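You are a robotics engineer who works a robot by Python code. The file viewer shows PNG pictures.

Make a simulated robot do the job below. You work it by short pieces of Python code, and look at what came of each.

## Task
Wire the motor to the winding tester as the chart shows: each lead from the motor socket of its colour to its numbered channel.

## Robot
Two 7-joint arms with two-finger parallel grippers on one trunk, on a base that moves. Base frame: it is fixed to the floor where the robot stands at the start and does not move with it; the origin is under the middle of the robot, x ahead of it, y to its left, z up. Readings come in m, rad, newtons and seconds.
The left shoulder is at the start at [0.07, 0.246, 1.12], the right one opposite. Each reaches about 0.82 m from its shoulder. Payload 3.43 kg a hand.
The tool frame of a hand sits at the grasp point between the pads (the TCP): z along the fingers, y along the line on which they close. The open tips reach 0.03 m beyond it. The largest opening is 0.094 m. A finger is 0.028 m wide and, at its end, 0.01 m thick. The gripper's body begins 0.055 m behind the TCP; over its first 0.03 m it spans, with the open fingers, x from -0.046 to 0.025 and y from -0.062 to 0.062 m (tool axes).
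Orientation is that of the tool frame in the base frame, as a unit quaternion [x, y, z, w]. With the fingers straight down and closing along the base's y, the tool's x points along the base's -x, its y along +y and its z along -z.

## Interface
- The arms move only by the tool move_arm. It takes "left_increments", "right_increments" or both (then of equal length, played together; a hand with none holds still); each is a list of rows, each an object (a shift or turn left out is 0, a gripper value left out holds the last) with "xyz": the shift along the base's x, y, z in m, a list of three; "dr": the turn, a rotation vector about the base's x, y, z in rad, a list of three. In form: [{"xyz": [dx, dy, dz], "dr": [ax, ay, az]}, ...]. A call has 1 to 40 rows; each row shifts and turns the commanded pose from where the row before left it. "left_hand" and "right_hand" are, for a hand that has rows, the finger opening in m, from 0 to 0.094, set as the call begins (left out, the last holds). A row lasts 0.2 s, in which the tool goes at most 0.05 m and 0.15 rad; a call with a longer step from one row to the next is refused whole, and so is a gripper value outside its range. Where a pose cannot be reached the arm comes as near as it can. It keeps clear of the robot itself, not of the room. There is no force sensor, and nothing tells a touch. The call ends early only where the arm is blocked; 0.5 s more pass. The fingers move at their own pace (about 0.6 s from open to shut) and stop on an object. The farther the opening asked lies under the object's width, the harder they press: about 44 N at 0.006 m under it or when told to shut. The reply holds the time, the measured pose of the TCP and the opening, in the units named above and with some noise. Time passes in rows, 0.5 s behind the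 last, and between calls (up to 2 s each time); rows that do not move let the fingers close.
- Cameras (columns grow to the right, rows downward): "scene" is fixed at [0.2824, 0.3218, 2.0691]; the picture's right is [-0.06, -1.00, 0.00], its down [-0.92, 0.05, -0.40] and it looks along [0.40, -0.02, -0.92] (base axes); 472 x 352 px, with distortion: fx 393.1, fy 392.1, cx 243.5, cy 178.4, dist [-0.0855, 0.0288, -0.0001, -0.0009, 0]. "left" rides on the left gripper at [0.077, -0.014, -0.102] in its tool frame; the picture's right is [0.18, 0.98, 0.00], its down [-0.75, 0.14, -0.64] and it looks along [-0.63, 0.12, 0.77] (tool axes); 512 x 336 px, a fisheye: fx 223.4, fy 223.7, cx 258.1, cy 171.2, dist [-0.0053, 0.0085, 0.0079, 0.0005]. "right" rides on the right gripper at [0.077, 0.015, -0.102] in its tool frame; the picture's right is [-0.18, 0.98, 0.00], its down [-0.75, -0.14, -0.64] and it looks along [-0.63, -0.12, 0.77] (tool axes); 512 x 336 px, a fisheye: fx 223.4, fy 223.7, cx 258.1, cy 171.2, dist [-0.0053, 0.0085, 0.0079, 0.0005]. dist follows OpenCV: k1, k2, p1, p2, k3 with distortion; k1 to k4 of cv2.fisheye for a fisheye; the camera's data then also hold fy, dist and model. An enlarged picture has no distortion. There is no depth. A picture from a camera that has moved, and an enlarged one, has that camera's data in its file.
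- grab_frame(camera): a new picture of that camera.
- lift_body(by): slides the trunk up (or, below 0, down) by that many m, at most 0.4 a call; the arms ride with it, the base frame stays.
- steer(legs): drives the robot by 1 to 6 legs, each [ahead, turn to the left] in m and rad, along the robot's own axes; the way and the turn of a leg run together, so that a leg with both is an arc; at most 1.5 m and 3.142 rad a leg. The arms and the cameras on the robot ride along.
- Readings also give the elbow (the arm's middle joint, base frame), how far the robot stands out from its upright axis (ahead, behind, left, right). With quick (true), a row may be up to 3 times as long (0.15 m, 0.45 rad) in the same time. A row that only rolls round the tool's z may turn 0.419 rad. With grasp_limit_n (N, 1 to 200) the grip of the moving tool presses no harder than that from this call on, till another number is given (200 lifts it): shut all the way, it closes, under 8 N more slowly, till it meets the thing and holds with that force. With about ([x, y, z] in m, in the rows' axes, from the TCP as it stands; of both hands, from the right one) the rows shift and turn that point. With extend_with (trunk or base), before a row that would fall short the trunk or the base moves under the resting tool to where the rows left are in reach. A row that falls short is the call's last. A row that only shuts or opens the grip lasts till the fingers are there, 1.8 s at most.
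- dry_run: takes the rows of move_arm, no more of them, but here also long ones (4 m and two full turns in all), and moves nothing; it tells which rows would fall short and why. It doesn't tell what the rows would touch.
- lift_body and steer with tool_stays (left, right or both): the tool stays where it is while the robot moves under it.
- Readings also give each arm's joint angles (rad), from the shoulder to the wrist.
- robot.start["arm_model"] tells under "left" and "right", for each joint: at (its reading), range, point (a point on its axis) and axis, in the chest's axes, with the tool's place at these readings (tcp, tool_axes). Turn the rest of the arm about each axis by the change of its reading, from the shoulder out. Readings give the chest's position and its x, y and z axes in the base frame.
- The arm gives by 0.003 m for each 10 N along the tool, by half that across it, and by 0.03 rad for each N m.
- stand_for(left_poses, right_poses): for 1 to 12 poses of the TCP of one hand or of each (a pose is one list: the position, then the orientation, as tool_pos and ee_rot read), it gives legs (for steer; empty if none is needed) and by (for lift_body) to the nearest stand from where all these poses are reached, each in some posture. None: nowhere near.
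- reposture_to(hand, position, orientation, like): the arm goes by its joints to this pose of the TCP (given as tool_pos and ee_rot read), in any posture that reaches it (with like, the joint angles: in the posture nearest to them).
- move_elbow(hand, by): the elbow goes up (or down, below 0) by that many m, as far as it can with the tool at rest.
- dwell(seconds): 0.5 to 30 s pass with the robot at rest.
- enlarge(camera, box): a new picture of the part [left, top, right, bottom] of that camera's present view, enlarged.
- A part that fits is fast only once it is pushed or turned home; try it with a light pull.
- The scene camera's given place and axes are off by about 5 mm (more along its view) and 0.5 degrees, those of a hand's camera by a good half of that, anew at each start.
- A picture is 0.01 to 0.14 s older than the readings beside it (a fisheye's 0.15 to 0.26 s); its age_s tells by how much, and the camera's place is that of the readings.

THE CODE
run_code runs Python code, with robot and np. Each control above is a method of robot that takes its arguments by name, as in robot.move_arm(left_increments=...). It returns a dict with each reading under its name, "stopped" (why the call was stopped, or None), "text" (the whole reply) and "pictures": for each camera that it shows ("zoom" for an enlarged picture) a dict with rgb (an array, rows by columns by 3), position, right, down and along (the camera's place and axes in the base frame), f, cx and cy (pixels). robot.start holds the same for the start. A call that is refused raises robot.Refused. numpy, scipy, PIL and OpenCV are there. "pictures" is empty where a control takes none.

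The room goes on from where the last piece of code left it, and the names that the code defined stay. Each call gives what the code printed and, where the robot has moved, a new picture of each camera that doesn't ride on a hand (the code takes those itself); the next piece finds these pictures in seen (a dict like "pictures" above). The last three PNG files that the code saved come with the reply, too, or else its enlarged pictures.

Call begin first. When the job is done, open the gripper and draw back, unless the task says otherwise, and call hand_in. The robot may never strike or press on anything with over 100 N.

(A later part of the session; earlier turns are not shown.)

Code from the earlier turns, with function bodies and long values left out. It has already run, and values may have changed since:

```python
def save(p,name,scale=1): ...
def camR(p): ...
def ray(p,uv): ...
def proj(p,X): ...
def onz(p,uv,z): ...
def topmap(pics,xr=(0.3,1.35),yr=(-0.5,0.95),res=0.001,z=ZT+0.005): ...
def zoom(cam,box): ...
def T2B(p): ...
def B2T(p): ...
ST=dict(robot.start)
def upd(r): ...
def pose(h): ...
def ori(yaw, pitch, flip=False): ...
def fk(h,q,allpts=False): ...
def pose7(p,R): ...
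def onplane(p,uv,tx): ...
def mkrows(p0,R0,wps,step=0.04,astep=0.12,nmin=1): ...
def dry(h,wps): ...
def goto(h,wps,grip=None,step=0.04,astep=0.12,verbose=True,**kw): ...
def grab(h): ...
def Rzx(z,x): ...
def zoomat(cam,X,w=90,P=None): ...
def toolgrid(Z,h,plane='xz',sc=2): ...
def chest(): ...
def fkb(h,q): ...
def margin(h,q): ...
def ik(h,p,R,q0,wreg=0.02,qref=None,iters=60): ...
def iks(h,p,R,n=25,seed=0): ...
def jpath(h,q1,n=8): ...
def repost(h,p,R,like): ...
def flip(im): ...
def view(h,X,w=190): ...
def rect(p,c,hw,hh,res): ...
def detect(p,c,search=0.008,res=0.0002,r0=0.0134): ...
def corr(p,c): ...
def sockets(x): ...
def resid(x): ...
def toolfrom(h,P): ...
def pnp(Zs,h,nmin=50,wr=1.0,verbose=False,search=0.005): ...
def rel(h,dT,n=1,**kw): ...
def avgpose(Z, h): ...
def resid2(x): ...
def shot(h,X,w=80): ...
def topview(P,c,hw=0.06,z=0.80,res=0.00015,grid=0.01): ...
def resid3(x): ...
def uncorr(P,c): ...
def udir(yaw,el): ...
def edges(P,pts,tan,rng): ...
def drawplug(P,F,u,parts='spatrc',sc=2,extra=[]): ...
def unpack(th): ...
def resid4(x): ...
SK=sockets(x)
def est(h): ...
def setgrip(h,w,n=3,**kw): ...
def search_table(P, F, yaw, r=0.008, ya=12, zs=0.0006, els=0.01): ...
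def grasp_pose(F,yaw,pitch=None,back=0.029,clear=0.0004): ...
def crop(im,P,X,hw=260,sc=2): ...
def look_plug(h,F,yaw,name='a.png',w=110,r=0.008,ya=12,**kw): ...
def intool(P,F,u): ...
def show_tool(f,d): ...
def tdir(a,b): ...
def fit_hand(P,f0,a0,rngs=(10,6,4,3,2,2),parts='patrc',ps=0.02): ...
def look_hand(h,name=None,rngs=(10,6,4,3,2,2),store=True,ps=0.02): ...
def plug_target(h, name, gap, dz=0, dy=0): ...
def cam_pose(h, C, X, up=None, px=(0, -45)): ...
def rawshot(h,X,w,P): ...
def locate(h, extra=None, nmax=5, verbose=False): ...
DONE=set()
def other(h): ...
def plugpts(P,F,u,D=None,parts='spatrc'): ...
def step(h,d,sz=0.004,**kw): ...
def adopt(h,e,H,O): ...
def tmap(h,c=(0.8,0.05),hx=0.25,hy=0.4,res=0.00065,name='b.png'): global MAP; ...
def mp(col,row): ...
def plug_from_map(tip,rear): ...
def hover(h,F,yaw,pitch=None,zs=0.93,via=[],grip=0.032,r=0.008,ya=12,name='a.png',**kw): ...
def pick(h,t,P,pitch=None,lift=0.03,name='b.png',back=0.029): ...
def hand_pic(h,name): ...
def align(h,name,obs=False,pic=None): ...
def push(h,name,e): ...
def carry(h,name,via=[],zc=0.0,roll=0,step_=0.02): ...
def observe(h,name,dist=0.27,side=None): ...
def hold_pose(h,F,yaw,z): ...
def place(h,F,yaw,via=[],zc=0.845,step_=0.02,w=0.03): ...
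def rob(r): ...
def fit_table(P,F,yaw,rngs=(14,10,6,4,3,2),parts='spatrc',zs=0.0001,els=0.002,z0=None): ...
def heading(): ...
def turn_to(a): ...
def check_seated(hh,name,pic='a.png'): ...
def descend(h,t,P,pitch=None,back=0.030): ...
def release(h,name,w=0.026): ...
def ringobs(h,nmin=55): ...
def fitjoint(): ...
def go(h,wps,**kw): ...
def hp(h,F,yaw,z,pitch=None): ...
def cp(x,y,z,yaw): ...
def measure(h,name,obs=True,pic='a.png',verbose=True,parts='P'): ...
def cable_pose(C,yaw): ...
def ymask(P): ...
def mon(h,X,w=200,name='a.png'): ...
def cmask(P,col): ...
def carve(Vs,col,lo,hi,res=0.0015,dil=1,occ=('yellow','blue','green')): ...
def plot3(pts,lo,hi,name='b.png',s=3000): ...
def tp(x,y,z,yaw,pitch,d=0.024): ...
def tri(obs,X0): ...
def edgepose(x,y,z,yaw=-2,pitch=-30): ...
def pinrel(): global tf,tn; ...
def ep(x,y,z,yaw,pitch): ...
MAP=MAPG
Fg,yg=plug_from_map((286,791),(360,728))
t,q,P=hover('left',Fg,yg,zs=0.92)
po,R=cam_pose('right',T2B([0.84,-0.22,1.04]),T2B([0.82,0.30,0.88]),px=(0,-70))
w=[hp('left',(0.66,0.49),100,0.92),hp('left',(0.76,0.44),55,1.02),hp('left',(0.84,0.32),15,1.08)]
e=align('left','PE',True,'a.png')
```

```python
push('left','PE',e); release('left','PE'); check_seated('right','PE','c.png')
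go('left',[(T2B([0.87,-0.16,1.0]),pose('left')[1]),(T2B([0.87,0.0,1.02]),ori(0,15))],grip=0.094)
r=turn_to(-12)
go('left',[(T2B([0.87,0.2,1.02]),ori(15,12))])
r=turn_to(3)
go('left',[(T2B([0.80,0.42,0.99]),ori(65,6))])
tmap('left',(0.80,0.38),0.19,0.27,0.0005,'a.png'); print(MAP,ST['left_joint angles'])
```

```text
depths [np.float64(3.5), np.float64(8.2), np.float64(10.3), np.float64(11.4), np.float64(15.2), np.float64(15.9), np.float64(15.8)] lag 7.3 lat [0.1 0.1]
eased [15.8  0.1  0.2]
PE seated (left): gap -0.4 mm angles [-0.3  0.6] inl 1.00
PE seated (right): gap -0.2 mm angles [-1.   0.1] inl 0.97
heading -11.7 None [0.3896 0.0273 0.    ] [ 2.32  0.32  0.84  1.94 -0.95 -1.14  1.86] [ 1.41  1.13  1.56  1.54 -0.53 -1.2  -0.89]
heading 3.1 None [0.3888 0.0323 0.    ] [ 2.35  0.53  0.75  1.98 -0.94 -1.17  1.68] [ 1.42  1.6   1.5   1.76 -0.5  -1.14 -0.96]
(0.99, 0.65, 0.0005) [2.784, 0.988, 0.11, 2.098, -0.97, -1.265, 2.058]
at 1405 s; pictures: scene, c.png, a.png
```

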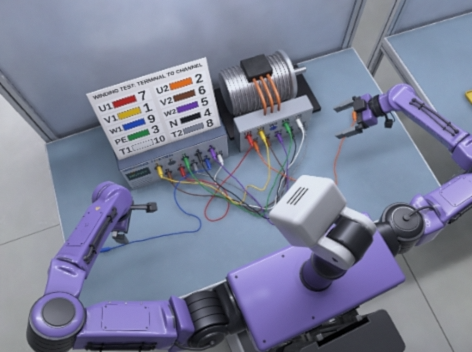

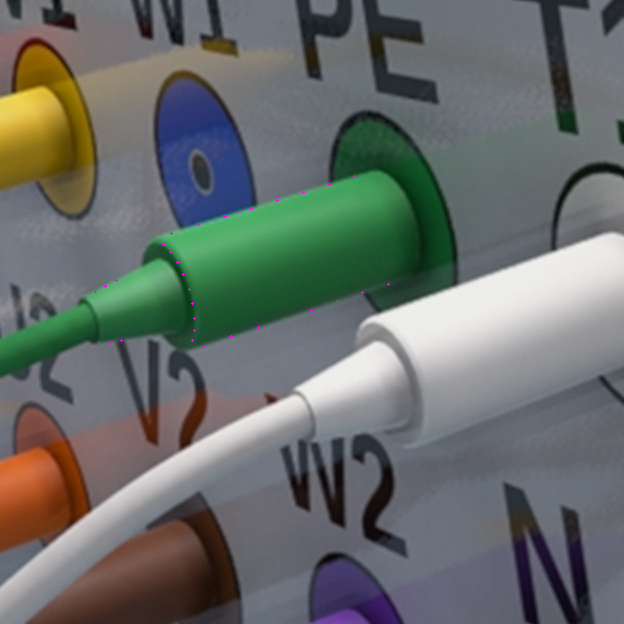

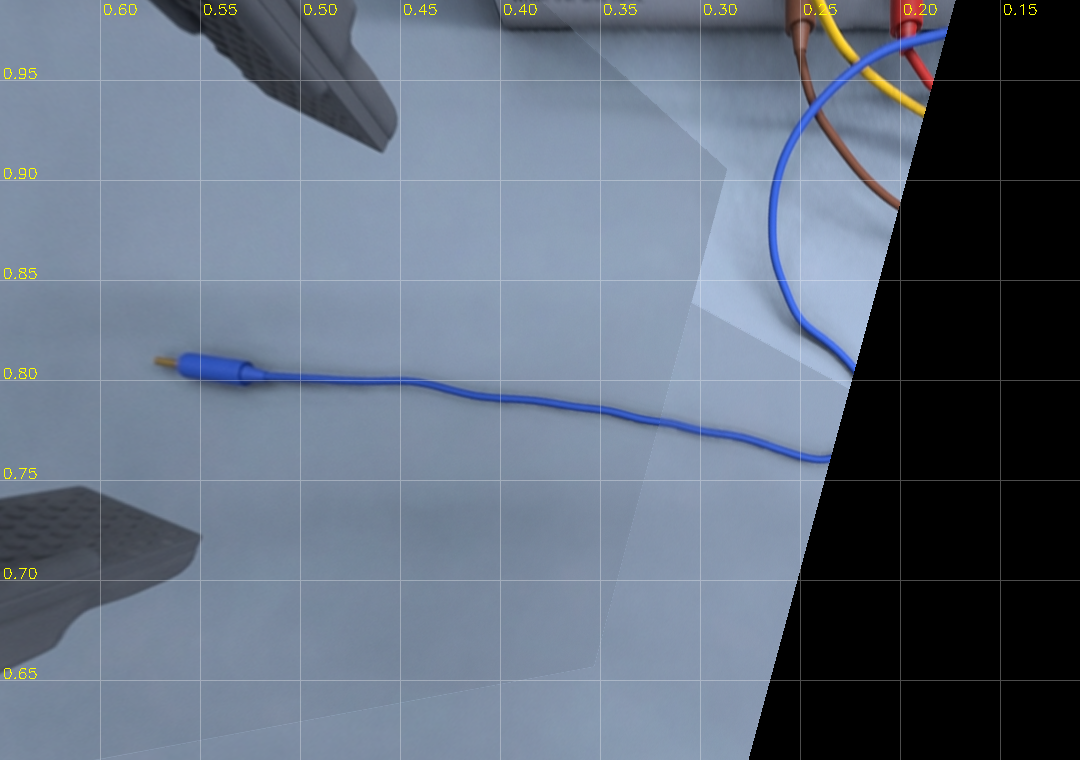

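```python
F,yaw=plug_from_map((155,361),(250,373)); print(F,yaw)
t,q,P=hover('left',F,yaw,zs=0.92,name='a.png'); print(ST['left_joint angles']); assert q>0.8
pick('left',t,P,lift=0.04,name=None)
go('left',[hp('left',(0.81,0.49),60,0.95),hp('left',(0.85,0.35),20,1.05),hp('left',(0.88,0.13),0,1.08)],step=0.02,astep=0.1); print(ST['left_joint angles'])
mon('right',[0.83,0.15,0.90],130,'b.png')
```

```text
[0.8075 0.5566] 82.80076636163236
plug [0.8073 0.5559 0.8065] yaw 81.7 el -0.0 inl 1.00
[2.349, 0.958, 0.073, 1.862, -1.461, -1.016, 2.435]
plug [0.8082 0.5551 0.8065] yaw 81.8 el -0.0 inl 0.98
last step [-0.9937  0.391  -2.0397]
plug [0.8078 0.5553 0.8064] yaw 81.8 el -0.1 inl 0.98
before closing F_tool(mm) [-15.6  -0.2  34.4] pitch 21.4 yaw -0.2 tip clearance -0.2
grip 0.0117 0.0117
[2.51, 0.464, 0.913, 2.039, -0.901, -1.196, 1.585]
at 1421 s; pictures: scene, a.png, b.png
```

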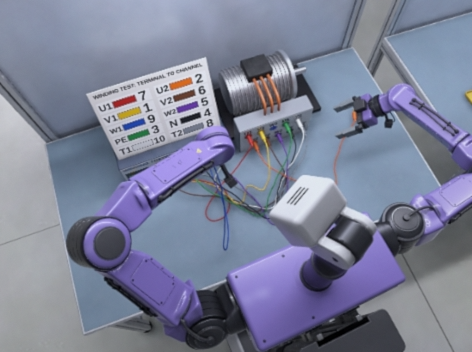

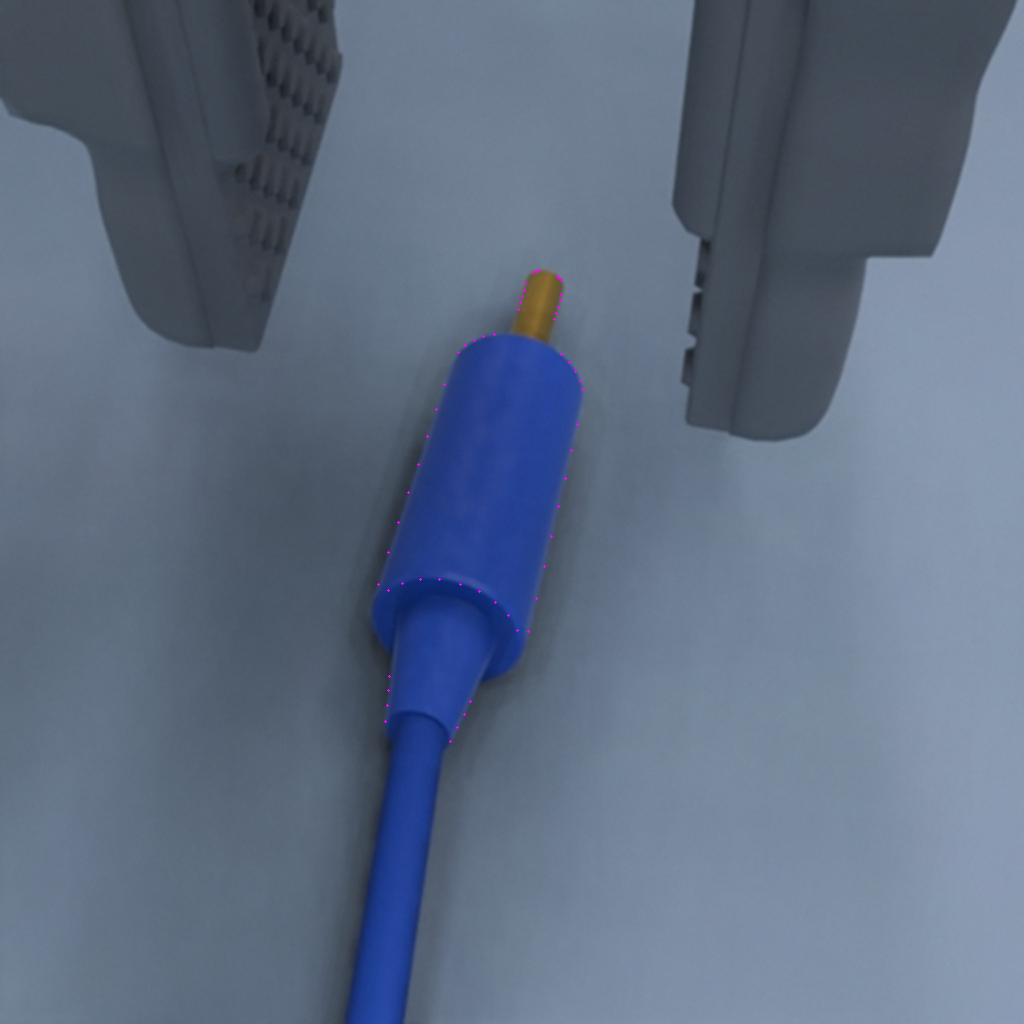

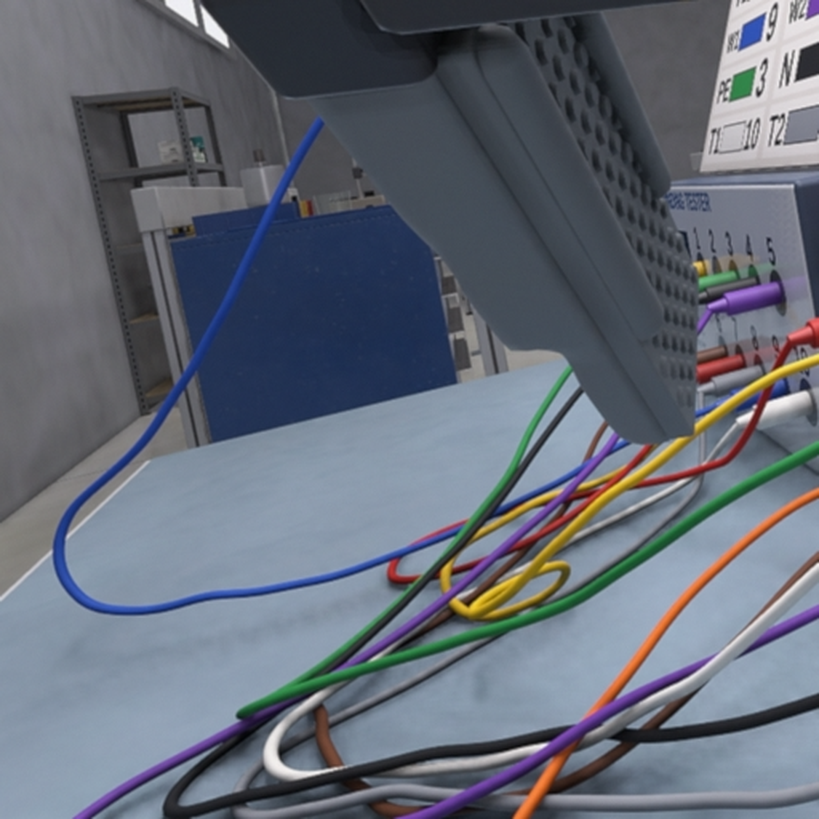

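```python
r=turn_to(-13)
go('left',[hp('left',(0.88,-0.01),0,1.05)],step=0.02)
r=turn_to(-26)
go('left',[hp('left',(0.89,-0.115),0,0.99)],step=0.02); print(ST['left_joint angles'])
observe('right','W1')
carry('left','W1',step_=0.014)
e=align('left','W1',True,'a.png'); save(grab('left')['rgb'][::-1,::-1],'c.png',2)
```

```text
heading -12.7 None [0.3904 0.0303 0.    ] [ 2.8   0.8   0.62  2.31 -0.95 -1.3   1.74] [ 1.48  1.08  1.48  1.51 -0.49 -1.19 -0.92]
heading -26.2 None [0.3904 0.0338 0.    ] [ 2.7   0.54  0.66  2.24 -0.94 -1.21  2.05] [ 1.46  0.63  1.51  1.19 -0.44 -1.31 -0.93]
[2.391, 0.19, 0.754, 1.92, -0.981, -1.107, 2.143]
   observer: tip-socket mm [-17.8   0.5   0.5] yaw,el [0.1 0.2] inl 1.00 score 0.105
own [-19.7   0.5   1.3] observer [-17.8   0.5   0.5]
start [-17.8   0.5   0.5] rings 5
 aligned [-4.3 -1.1 -0.8] rings 5
 aligned [-4.6  0.1  0. ] rings 4
   observer: tip-socket mm [-4.5  0.1 -0.2] yaw,el [0.  0.2] inl 1.00 score 0.126
own [-4.6  0.1  0. ] observer [-4.5  0.1 -0.2]
at 1441 s; pictures: scene, a.png, c.png
```

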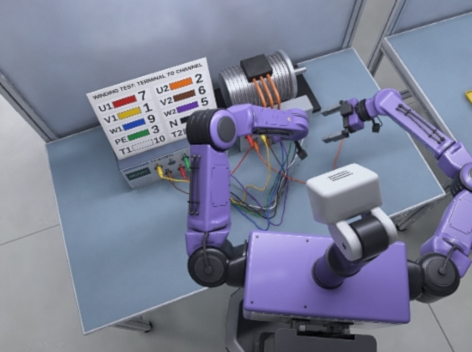

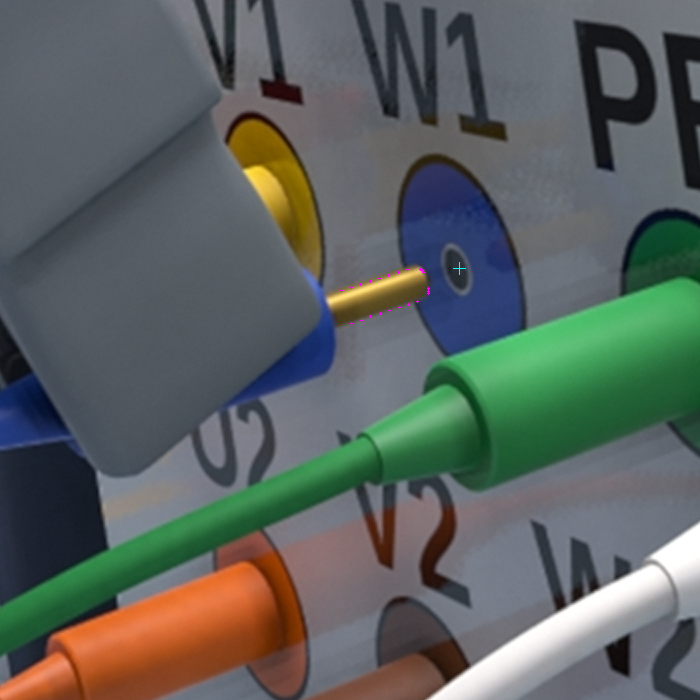

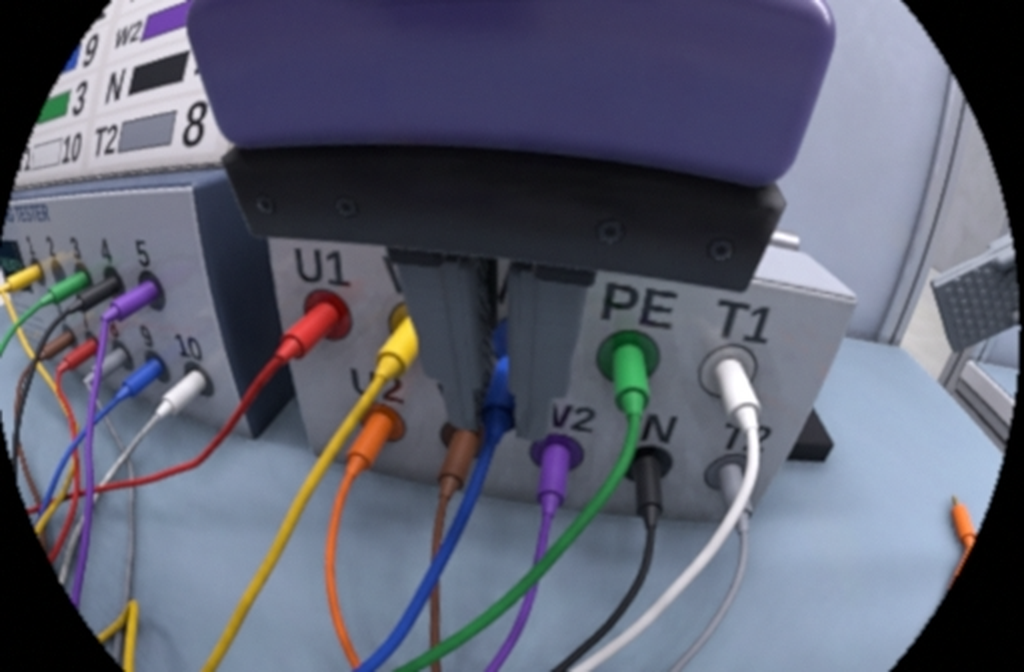

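```python
push('left','W1',e); release('left','W1'); check_seated('right','W1','c.png')
go('left',[(T2B([0.87,-0.12,1.0]),pose('left')[1]),(T2B([0.87,0.03,1.02]),ori(-5,15))],grip=0.094)
r=turn_to(-12)
go('right',[(T2B([0.88,-0.31,1.03]),ori(45,25)),(T2B([0.86,-0.30,1.04]),ori(10,0))]); print(ST['right_joint angles'])
tmap('right',(0.84,-0.24),0.22,0.3,0.0006,'a.png'); print(MAP)
```

```text
depths [np.float64(4.1), np.float64(8.3), np.float64(10.8), np.float64(11.7), np.float64(15.2), np.float64(16.0), np.float64(16.1)] lag 7.0 lat [ 0.1 -0.1]
eased [16.   0.1  0.1]
W1 seated (left): gap -0.4 mm angles [-0.1  0.6] inl 1.00
W1 seated (right): gap -0.3 mm angles [-0.6  0.3] inl 1.00
heading -12.2 None [0.3874 0.036  0.    ] [ 2.38  0.41  0.78  2.02 -0.99 -1.1   1.73] [ 1.52  1.09  1.43  1.64 -0.57 -1.06 -0.84]
[2.075, 0.787, 1.031, 1.679, -0.74, -1.651, 0.876]
(1.06, 0.06, 0.0006)
at 1463 s; pictures: scene, c.png, a.png
```

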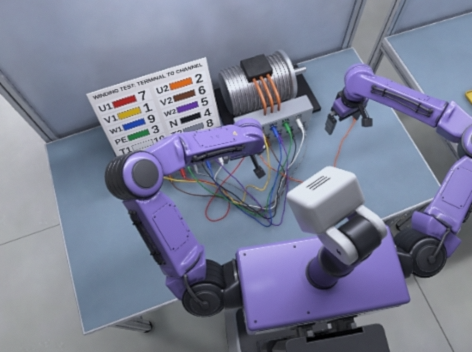

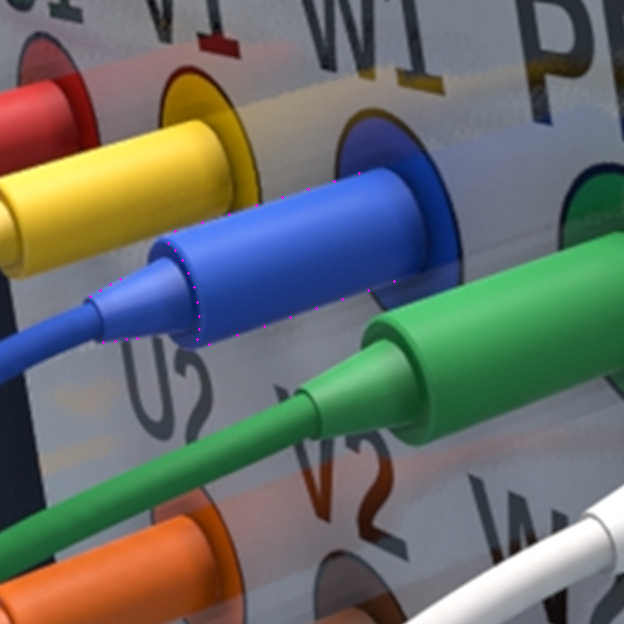

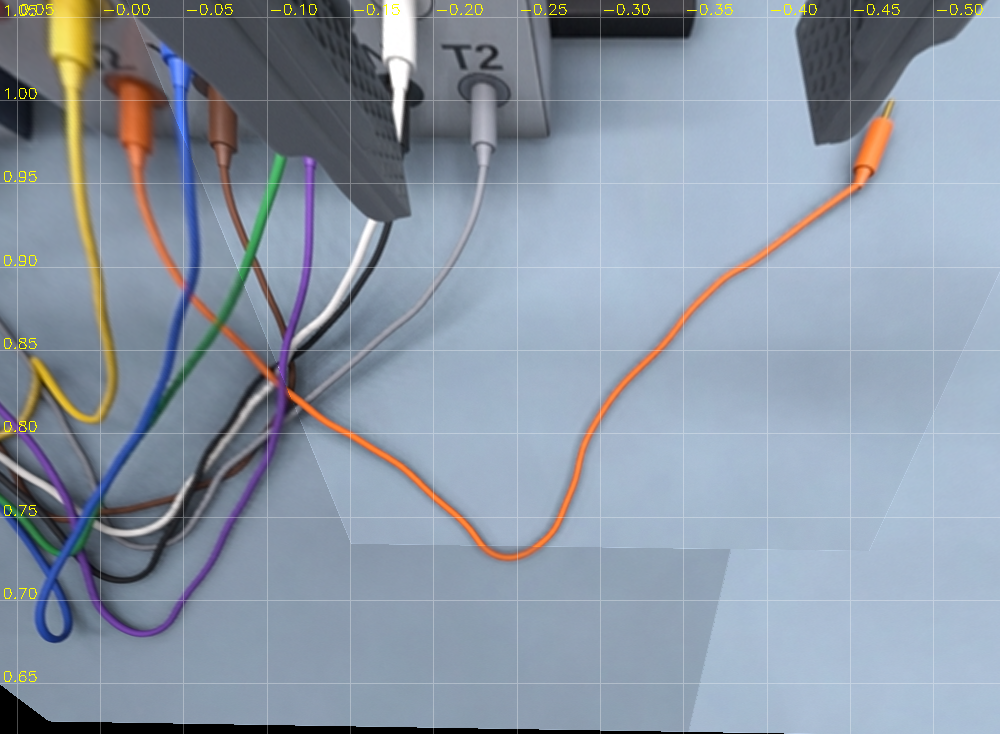

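```python
F,yaw=plug_from_map((892,100),(866,168)); print(F,yaw)
t,q,P=hover('right',F,yaw,zs=0.93,name='a.png'); print(ST['right_joint angles'])
```

```text
[ 0.9851 -0.4695] -20.924501744921127
plug [ 0.9857 -0.4694  0.8065] yaw -21.3 el 0.1 inl 0.98
[1.641, 0.737, 0.976, 1.168, -1.29, -0.915, 0.883]
at 1467 s; pictures: scene, a.png
```

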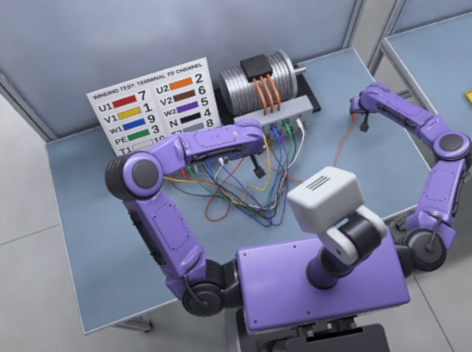

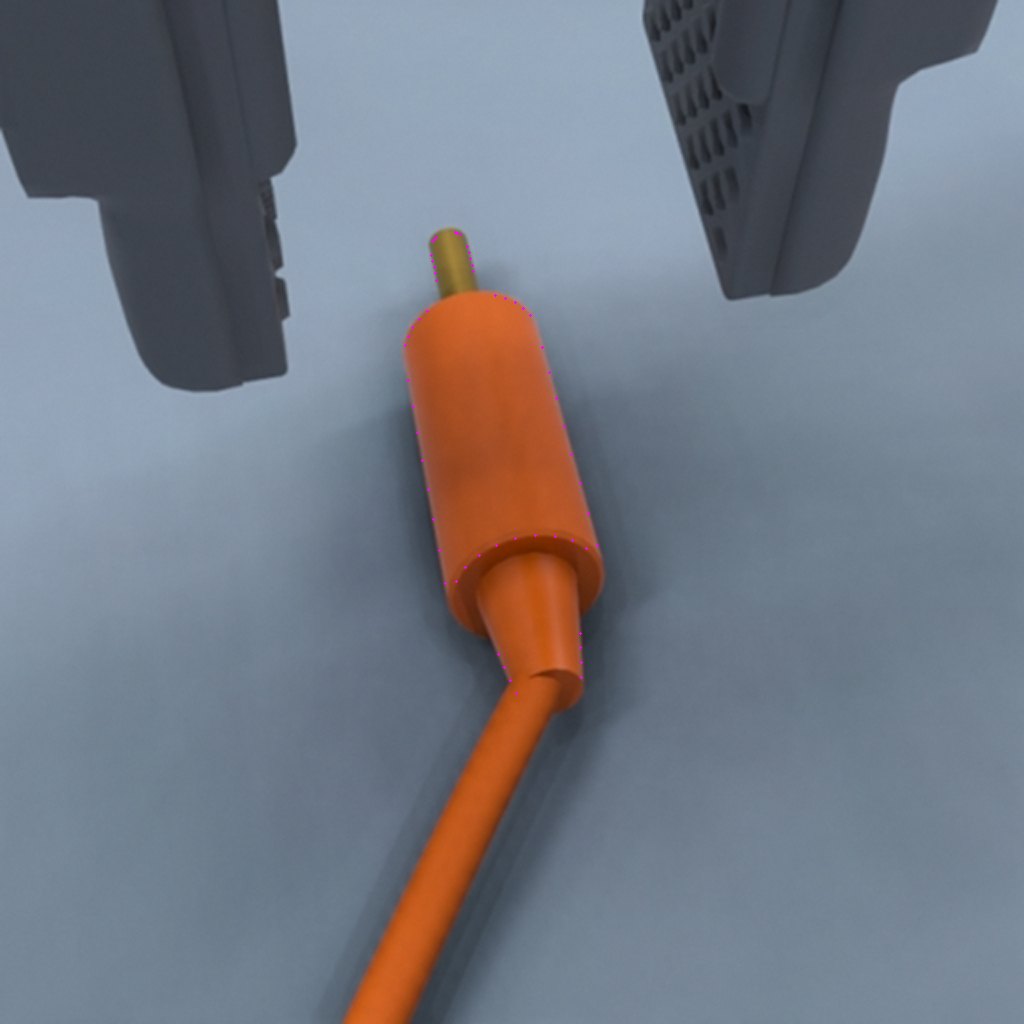

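```python
pick('right',t,P,lift=0.04,name=None)
go('left',[(T2B([0.88,0.22,1.03]),ori(-10,15))])
go('right',[hp('right',(0.94,-0.42),-10,0.93),hp('right',(0.89,-0.29),0,1.03),hp('right',(0.88,-0.08),0,1.07)],step=0.02,astep=0.1); print(ST['right_joint angles'])
r=turn_to(6)
go('left',[(T2B([0.87,0.40,1.03]),ori(-35,30))])
go('right',[hp('right',(0.88,0.06),0,1.05)],step=0.02); print(ST['right_joint angles'])
r=turn_to(20)
observe('left','2'); print(ST['left_joint angles'])
mon('left',[0.82,-0.05,0.87],130,'b.png')
```

```text
plug [ 0.9846 -0.4673  0.8065] yaw -21.4 el 0.1 inl 0.95
last step [-0.0223  1.2537 -0.9837]
plug [ 0.9855 -0.4684  0.8066] yaw -21.4 el 0.1 inl 0.93
before closing F_tool(mm) [-16.9  -0.9  35.4] pitch 20.9 yaw -0.1 tip clearance 0.5
grip 0.0107 0.0107
[2.236, 0.393, 1.162, 1.899, -0.986, -1.351, 1.595]
heading 6.2 None [0.3895 0.0302 0.    ] [ 2.31  0.61  0.8   1.95 -0.99 -1.1   1.12] [ 2.44  0.82  0.96  2.21 -1.02 -1.45  1.78]
[2.297, 0.323, 1.079, 1.939, -0.974, -1.36, 1.96]
heading 19.7 None [0.3901 0.0326 0.    ] [ 2.11  0.85  0.91  1.72 -0.83 -0.93 -0.1 ] [ 2.45  0.6   0.91  2.17 -0.98 -1.41  2.1 ]
[1.646, 0.845, 1.236, 1.363, -0.304, -1.169, -1.04]
at 1496 s; pictures: scene, b.png
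```

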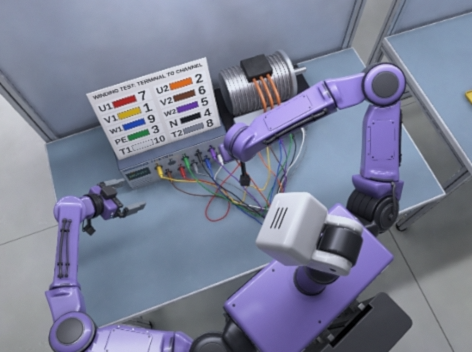

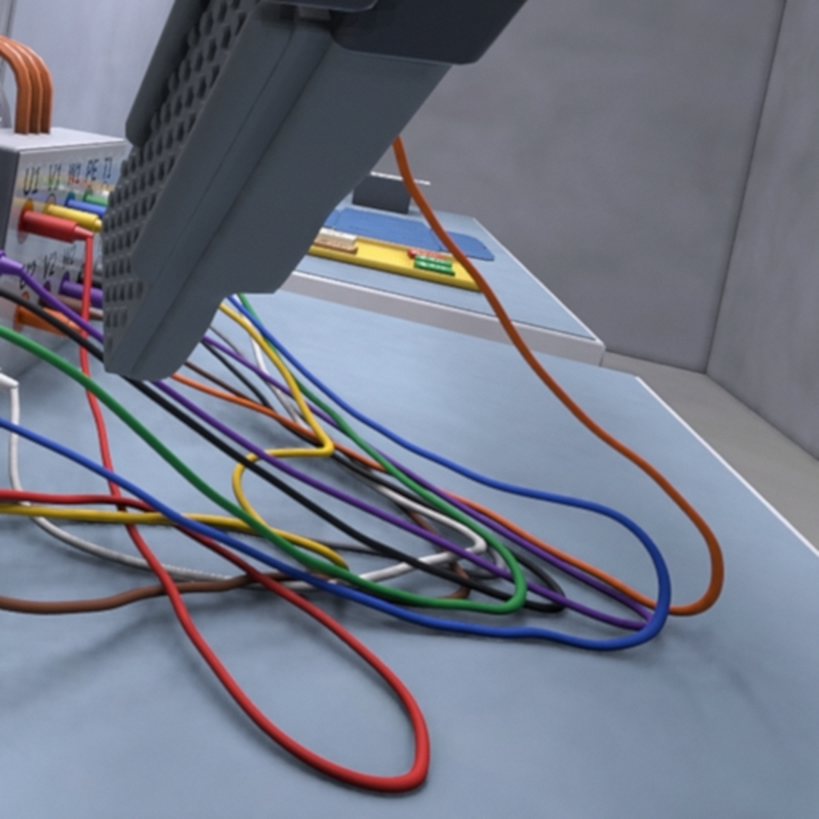

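```python
go('right',[hp('right',(0.885,0.16),0,1.02)],step=0.016)
r=turn_to(27)
go('right',[hp('right',(0.89,0.235),0,0.98)],step=0.014); print(ST['right_joint angles'])
mon('left',[0.82,0.02,0.87],130,'b.png')
carry('right','2',step_=0.012)
e=align('right','2',True,'a.png'); save(grab('right')['rgb'][::-1,::-1],'c.png',2)
```

```text
heading 27.0 None [0.3885 0.0321 0.    ] [ 1.6   0.6   1.28  1.18 -0.26 -1.25 -1.04] [ 2.35  0.41  0.9   2.   -1.   -1.35  2.22]
[2.187, 0.161, 0.92, 1.728, -1.002, -1.306, 2.224]
   observer: tip-socket mm [-19.5  -0.7  -0.1] yaw,el [0.  0.6] inl 1.00 score 0.120
own [-19.   -0.7  -1. ] observer [-19.5  -0.7  -0.1]
start [-19.5  -0.7  -0.1] rings 5
 aligned [-3.9  1.2  0.3] rings 5
 aligned [-4.3  0.4 -0. ] rings 5
   observer: tip-socket mm [-4.5  0.4  0.1] yaw,el [-0.   0.5] inl 1.00 score 0.128
own [-4.3  0.4 -0. ] observer [-4.5  0.4  0.1]
at 1508 s; pictures: scene, b.png, a.png, c.png
```

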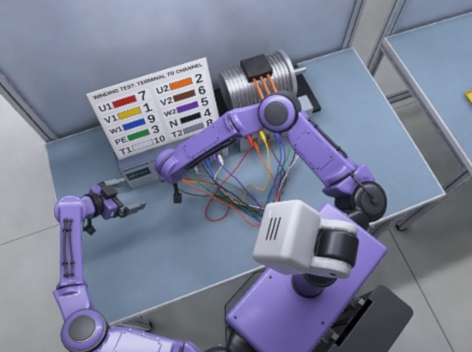

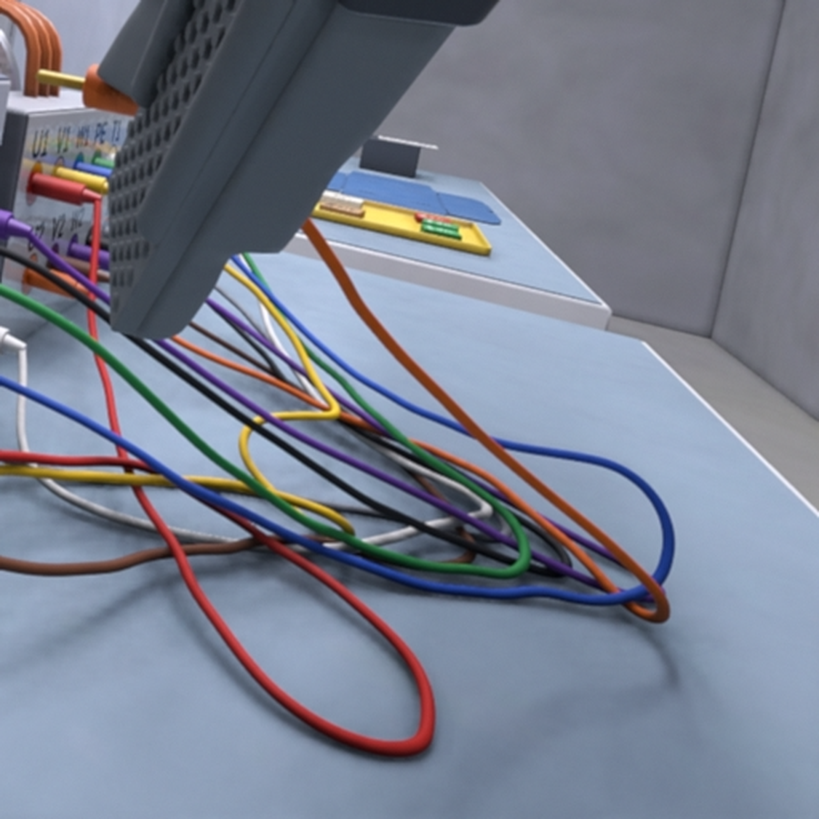

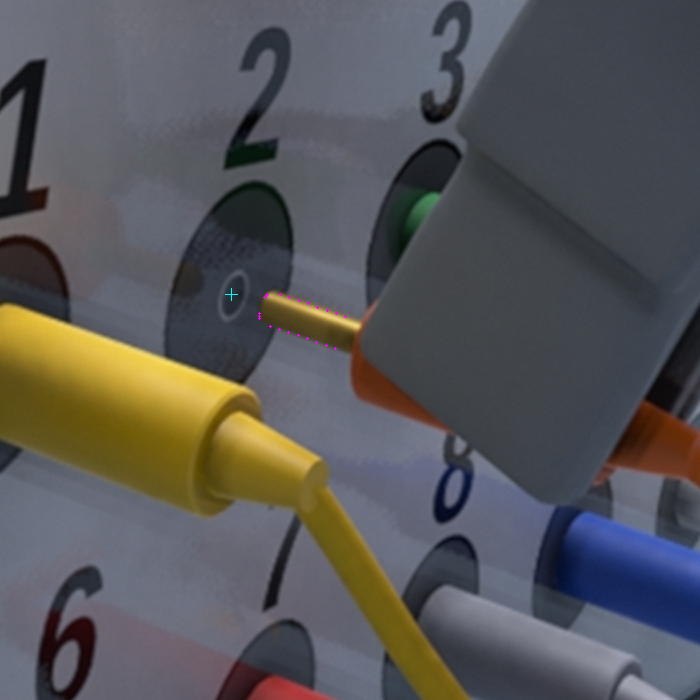

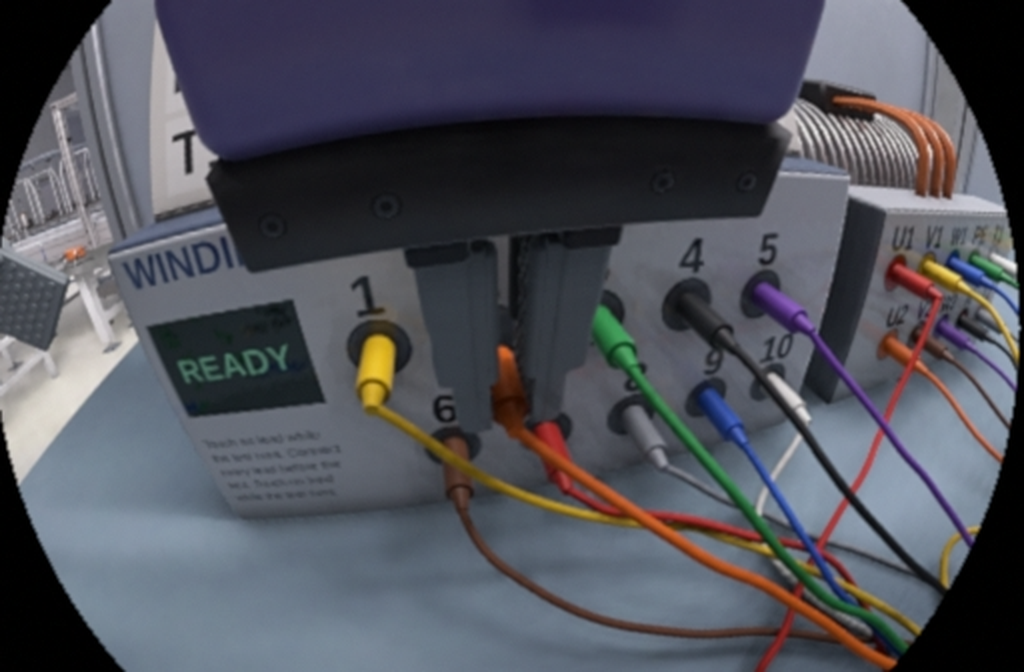

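```python
push('right','2',e); release('right','2'); check_seated('left','2','c.png')
go('right',[(T2B([0.87,0.23,1.01]),pose('right')[1])],grip=0.094)
r=turn_to(12)
go('right',[(T2B([0.87,0.02,1.03]),ori(10,21))])
r=turn_to(0)
print(sorted(DONE),len(DONE), list(SK.keys()))
```

```text
depths [np.float64(4.1), np.float64(8.4), np.float64(10.9), np.float64(12.0), np.float64(15.3), np.float64(16.3), np.float64(16.4)] lag 6.7 lat [ 0.2 -0.1]
eased [16.3  0.1 -0. ]
2 seated (right): gap 0.1 mm angles [-0.   0.6] inl 0.97
2 seated (left): gap -0.2 mm angles [0.3 0.4] inl 1.00
heading 12.0 None [0.3903 0.0347 0.    ] [ 1.71  1.1   1.17  1.53 -0.35 -1.12 -1.03] [ 2.04 -0.13  1.06  1.4  -0.97 -1.37  2.03]
heading -0.3 None [0.3883 0.0307 0.    ] [ 1.81  1.51  1.11  1.73 -0.48 -1.15 -0.96] [ 2.14  0.35  1.07  1.91 -1.17 -1.23  1.67]
['1', '10', '2', '3', '4', '5', '6', '7', '8', '9', 'N', 'PE', 'T1', 'T2', 'U1', 'U2', 'V1', 'V2', 'W1', 'W2'] 20 ['1', '2', '3', '4', '5', '6', '7', '8', '9', '10', 'U1', 'V1', 'W1', 'PE', 'T1', 'U2', 'V2', 'W2', 'N', 'T2']
at 1533 s; pictures: scene, c.png
```

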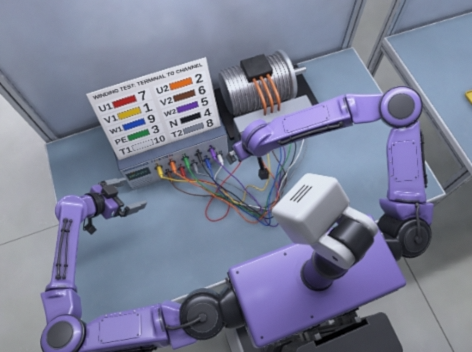

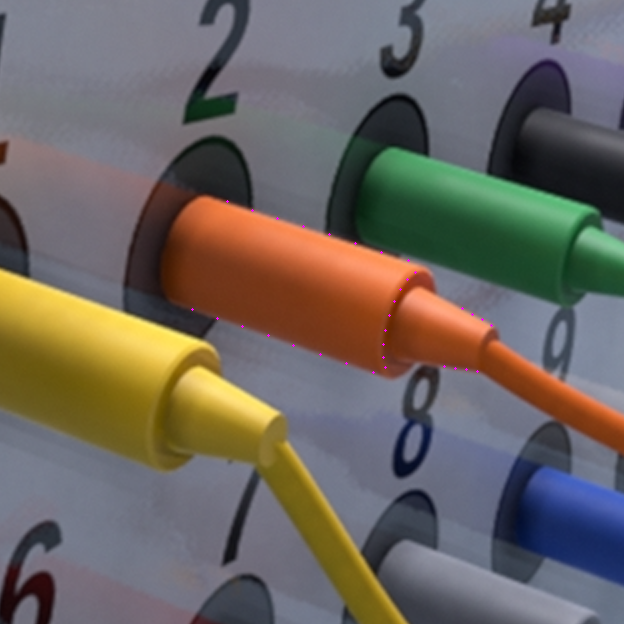

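```python
po,R=cam_pose('right',T2B([0.80,-0.26,1.04]),T2B([0.97,-0.13,0.875]),px=(0,-70)); print(B2T(po))
go('right',[(T2B([0.86,-0.10,1.04]),ori(20,21)),(po,R)])
po,R=cam_pose('left',T2B([0.80,0.31,1.04]),T2B([0.97,0.18,0.875]),px=(0,-70)); print(B2T(po))
go('left',[(T2B([0.86,0.36,1.03]),ori(-45,30)),(po,R)])
upd(robot.dwell(seconds=1))
G={}
for n in map(str,range(1,11)): G[n]=check_seated('left',n,None)
for n in ['U1','V1','W1','PE','T1','U2','V2','W2','N','T2']: G[n]=check_seated('right',n,None)
mon('left',[0.965,0.185,0.878],190,'a.png'); mon('right',[0.965,-0.135,0.878],190,'b.png')
```

```text
[ 0.8987 -0.1924  0.9913]
[0.8979 0.2418 0.9909]
1 seated (left): gap 0.1 mm angles [0.  0.6] inl 0.97
2 seated (left): gap 0.1 mm angles [0.1 0.6] inl 0.97
3 seated (left): gap 0.3 mm angles [-0.   0.6] inl 0.97
4 seated (left): gap -0.0 mm angles [0.1 0.6] inl 0.94
5 seated (left): gap -0.1 mm angles [0.2 0.5] inl 0.91
6 seated (left): gap 0.1 mm angles [0.5 0.6] inl 0.97
7 seated (left): gap -0.2 mm angles [0.2 0.6] inl 0.97
8 seated (left): gap -0.2 mm angles [0.1 0.6] inl 1.00
9 seated (left): gap -0.0 mm angles [0.2 0.5] inl 0.97
10 seated (left): gap 0.2 mm angles [0.3 0.5] inl 0.85
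U1 seated (right): gap -2.0 mm angles [-0.1  0.5] inl 0.79
V1 seated (right): gap -0.0 mm angles [-0.3  0.5] inl 1.00
W1 seated (right): gap -0.1 mm angles [-0.3  0.5] inl 1.00
PE seated (right): gap -0.1 mm angles [-0.4  0.5] inl 1.00
T1 seated (right): gap 0.4 mm angles [-0.4  0.5] inl 1.00
U2 seated (right): gap -0.0 mm angles [-0.1  0.6] inl 0.94
V2 seated (right): gap -0.1 mm angles [-0.1  0.6] inl 1.00
W2 seated (right): gap -0.1 mm angles [-0.4  0.5] inl 1.00
N seated (right): gap -0.2 mm angles [-0.6  0.6] inl 0.85
T2 seated (right): gap 0.1 mm angles [-0.5  0.6] inl 1.00
at 1539 s; pictures: scene, a.png, b.png
```

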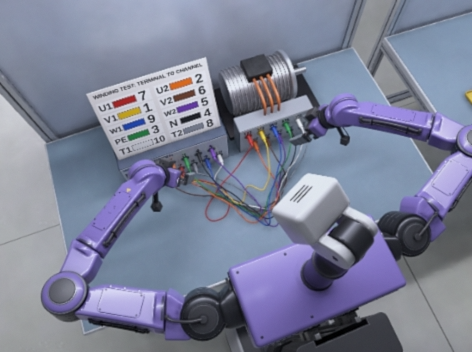

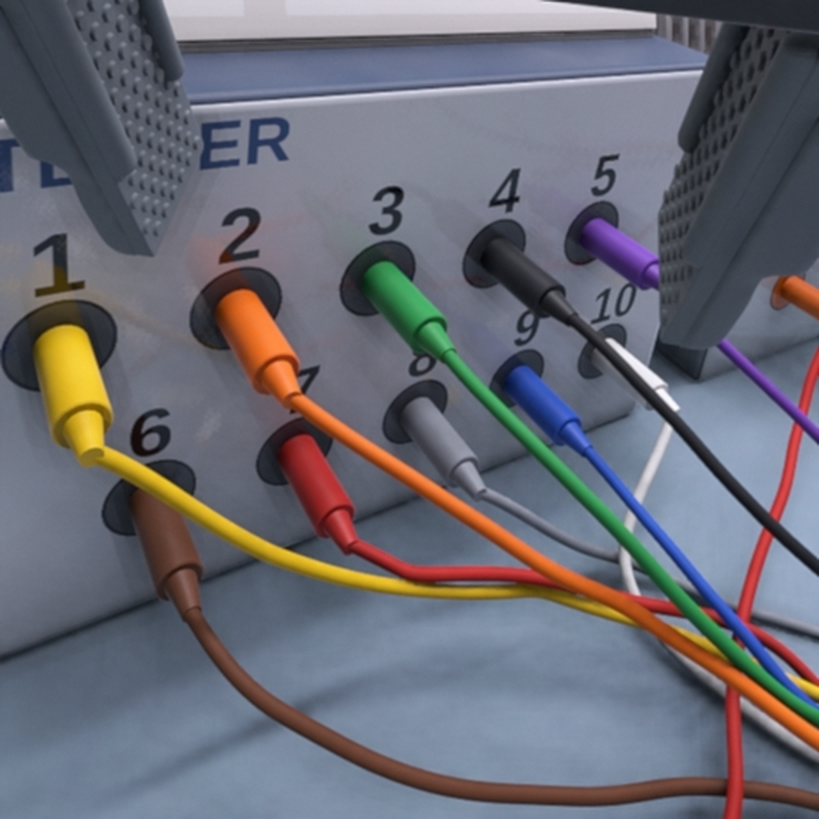

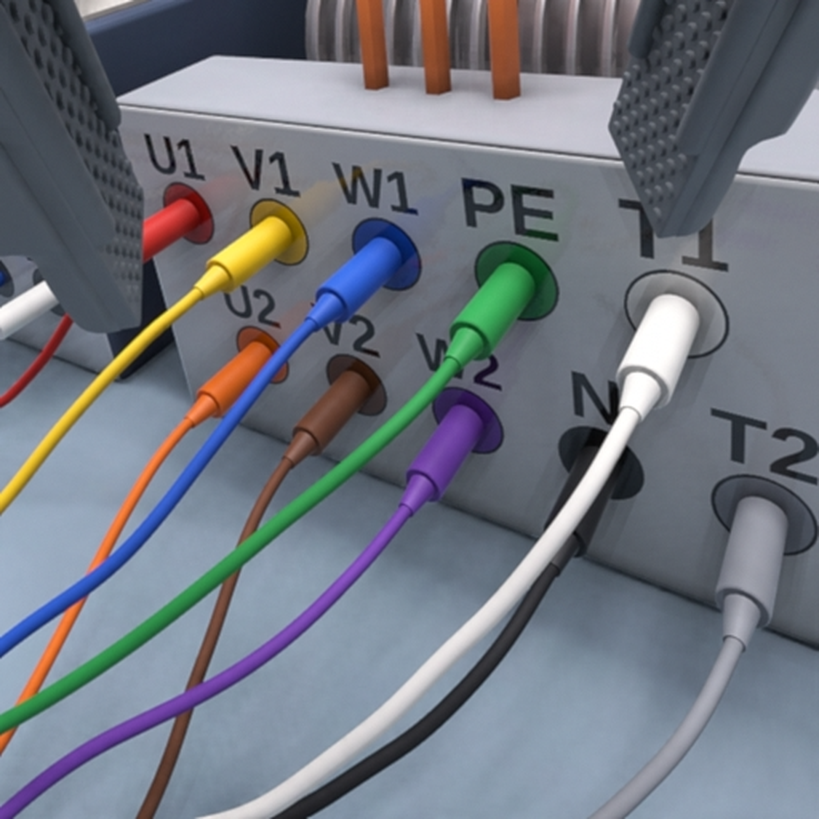

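```python
po,R=cam_pose('right',T2B([0.80,-0.17,1.05]),T2B([0.96,-0.03,0.905]),px=(0,-70)); go('right',[(po,R)]); upd(robot.dwell(seconds=0.5))
check_seated('right','U1','a.png')
go('right',[(T2B([0.86,-0.22,1.06]),ori(25,21)),(T2B([0.82,-0.42,1.05]),ori(15,15))],grip=0.094)
go('left',[(T2B([0.86,0.32,1.06]),ori(-25,21)),(T2B([0.82,0.50,1.05]),ori(-15,15))],grip=0.094)
upd(robot.dwell(seconds=3))
Z=zoom('scene',[75,40,335,240]); save(Z['rgb'],'b.png',3)
print(B2T(pose('left')[0]),B2T(pose('right')[0]),ST['left_grip_width'],ST['right_grip_width'])
```

```text
U1 seated (right): gap 0.0 mm angles [-0.3  0.5] inl 1.00
[0.8204 0.5003 1.0523] [ 0.8211 -0.4207  1.0514] 0.094 0.0939
at 1552 s; pictures: scene, a.png, b.png
```

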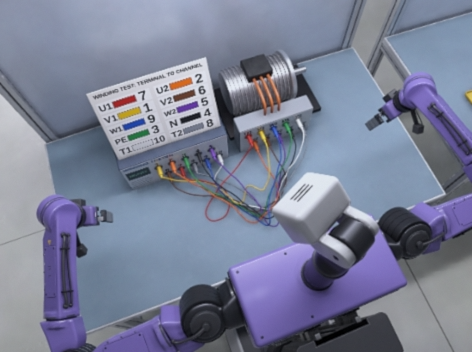

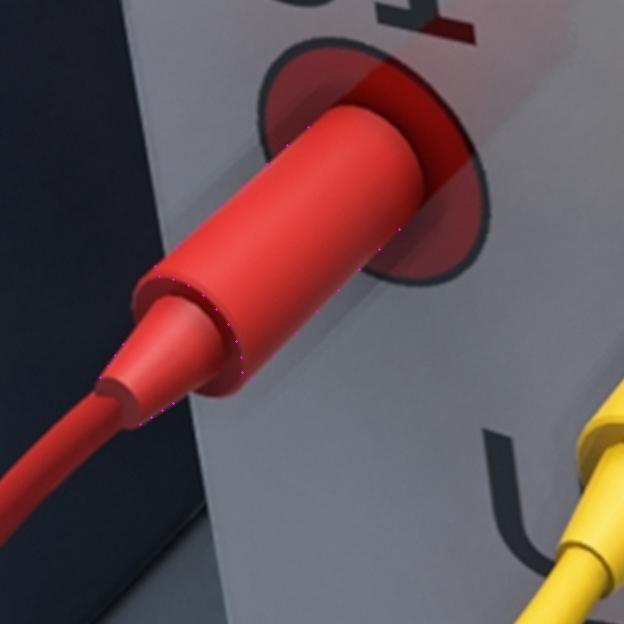

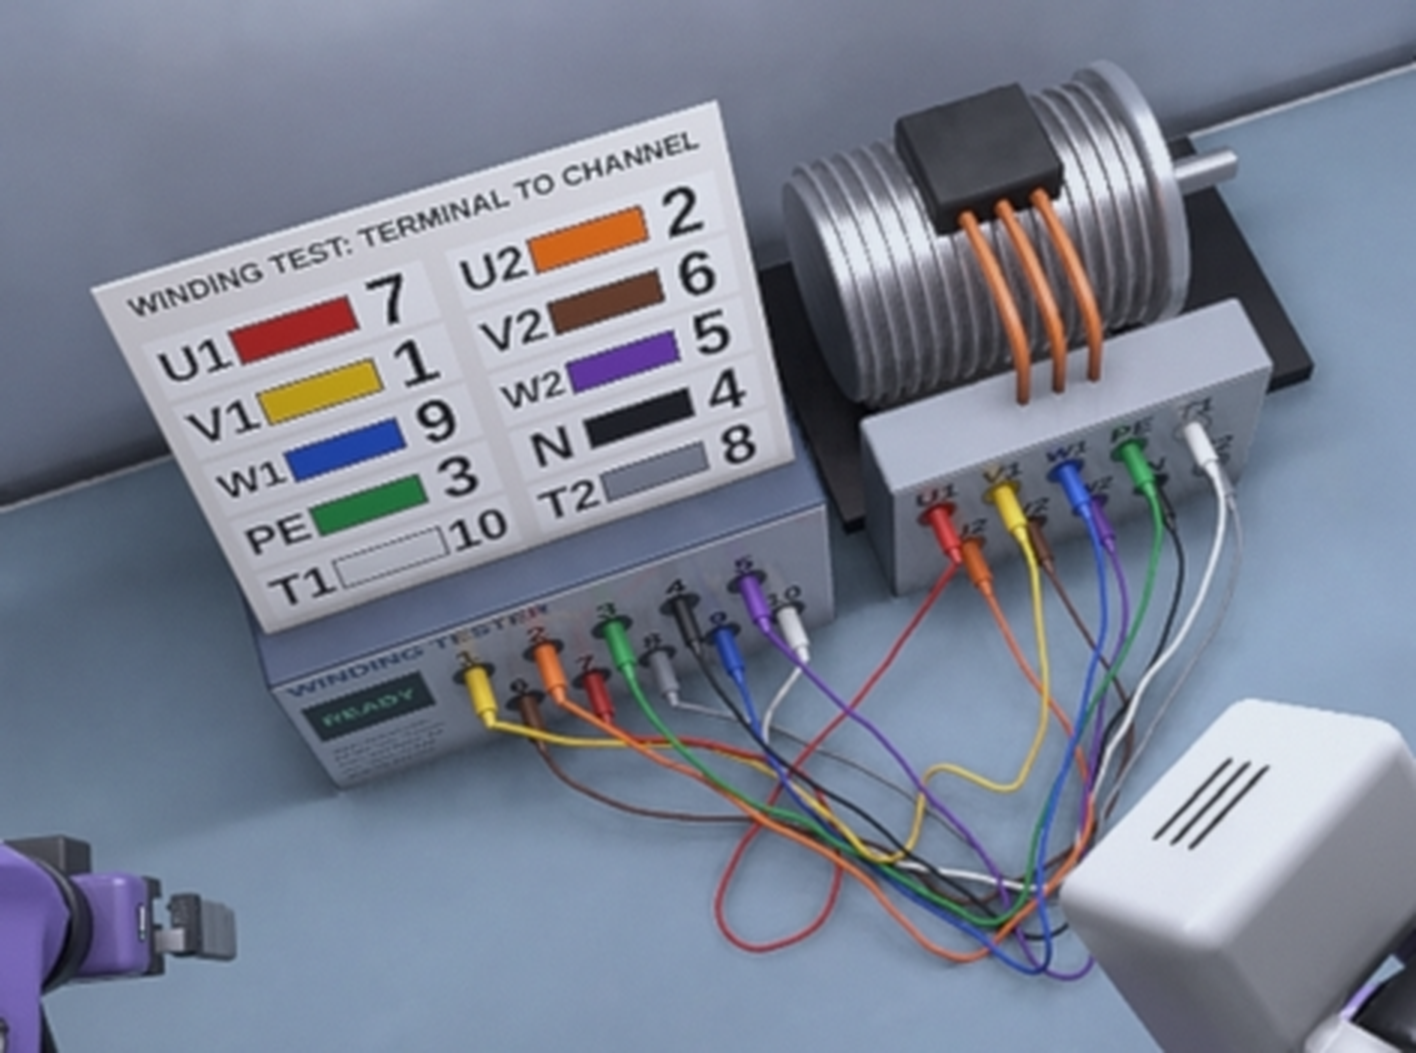

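Request:
hand_in()

```text
Handed in.
```

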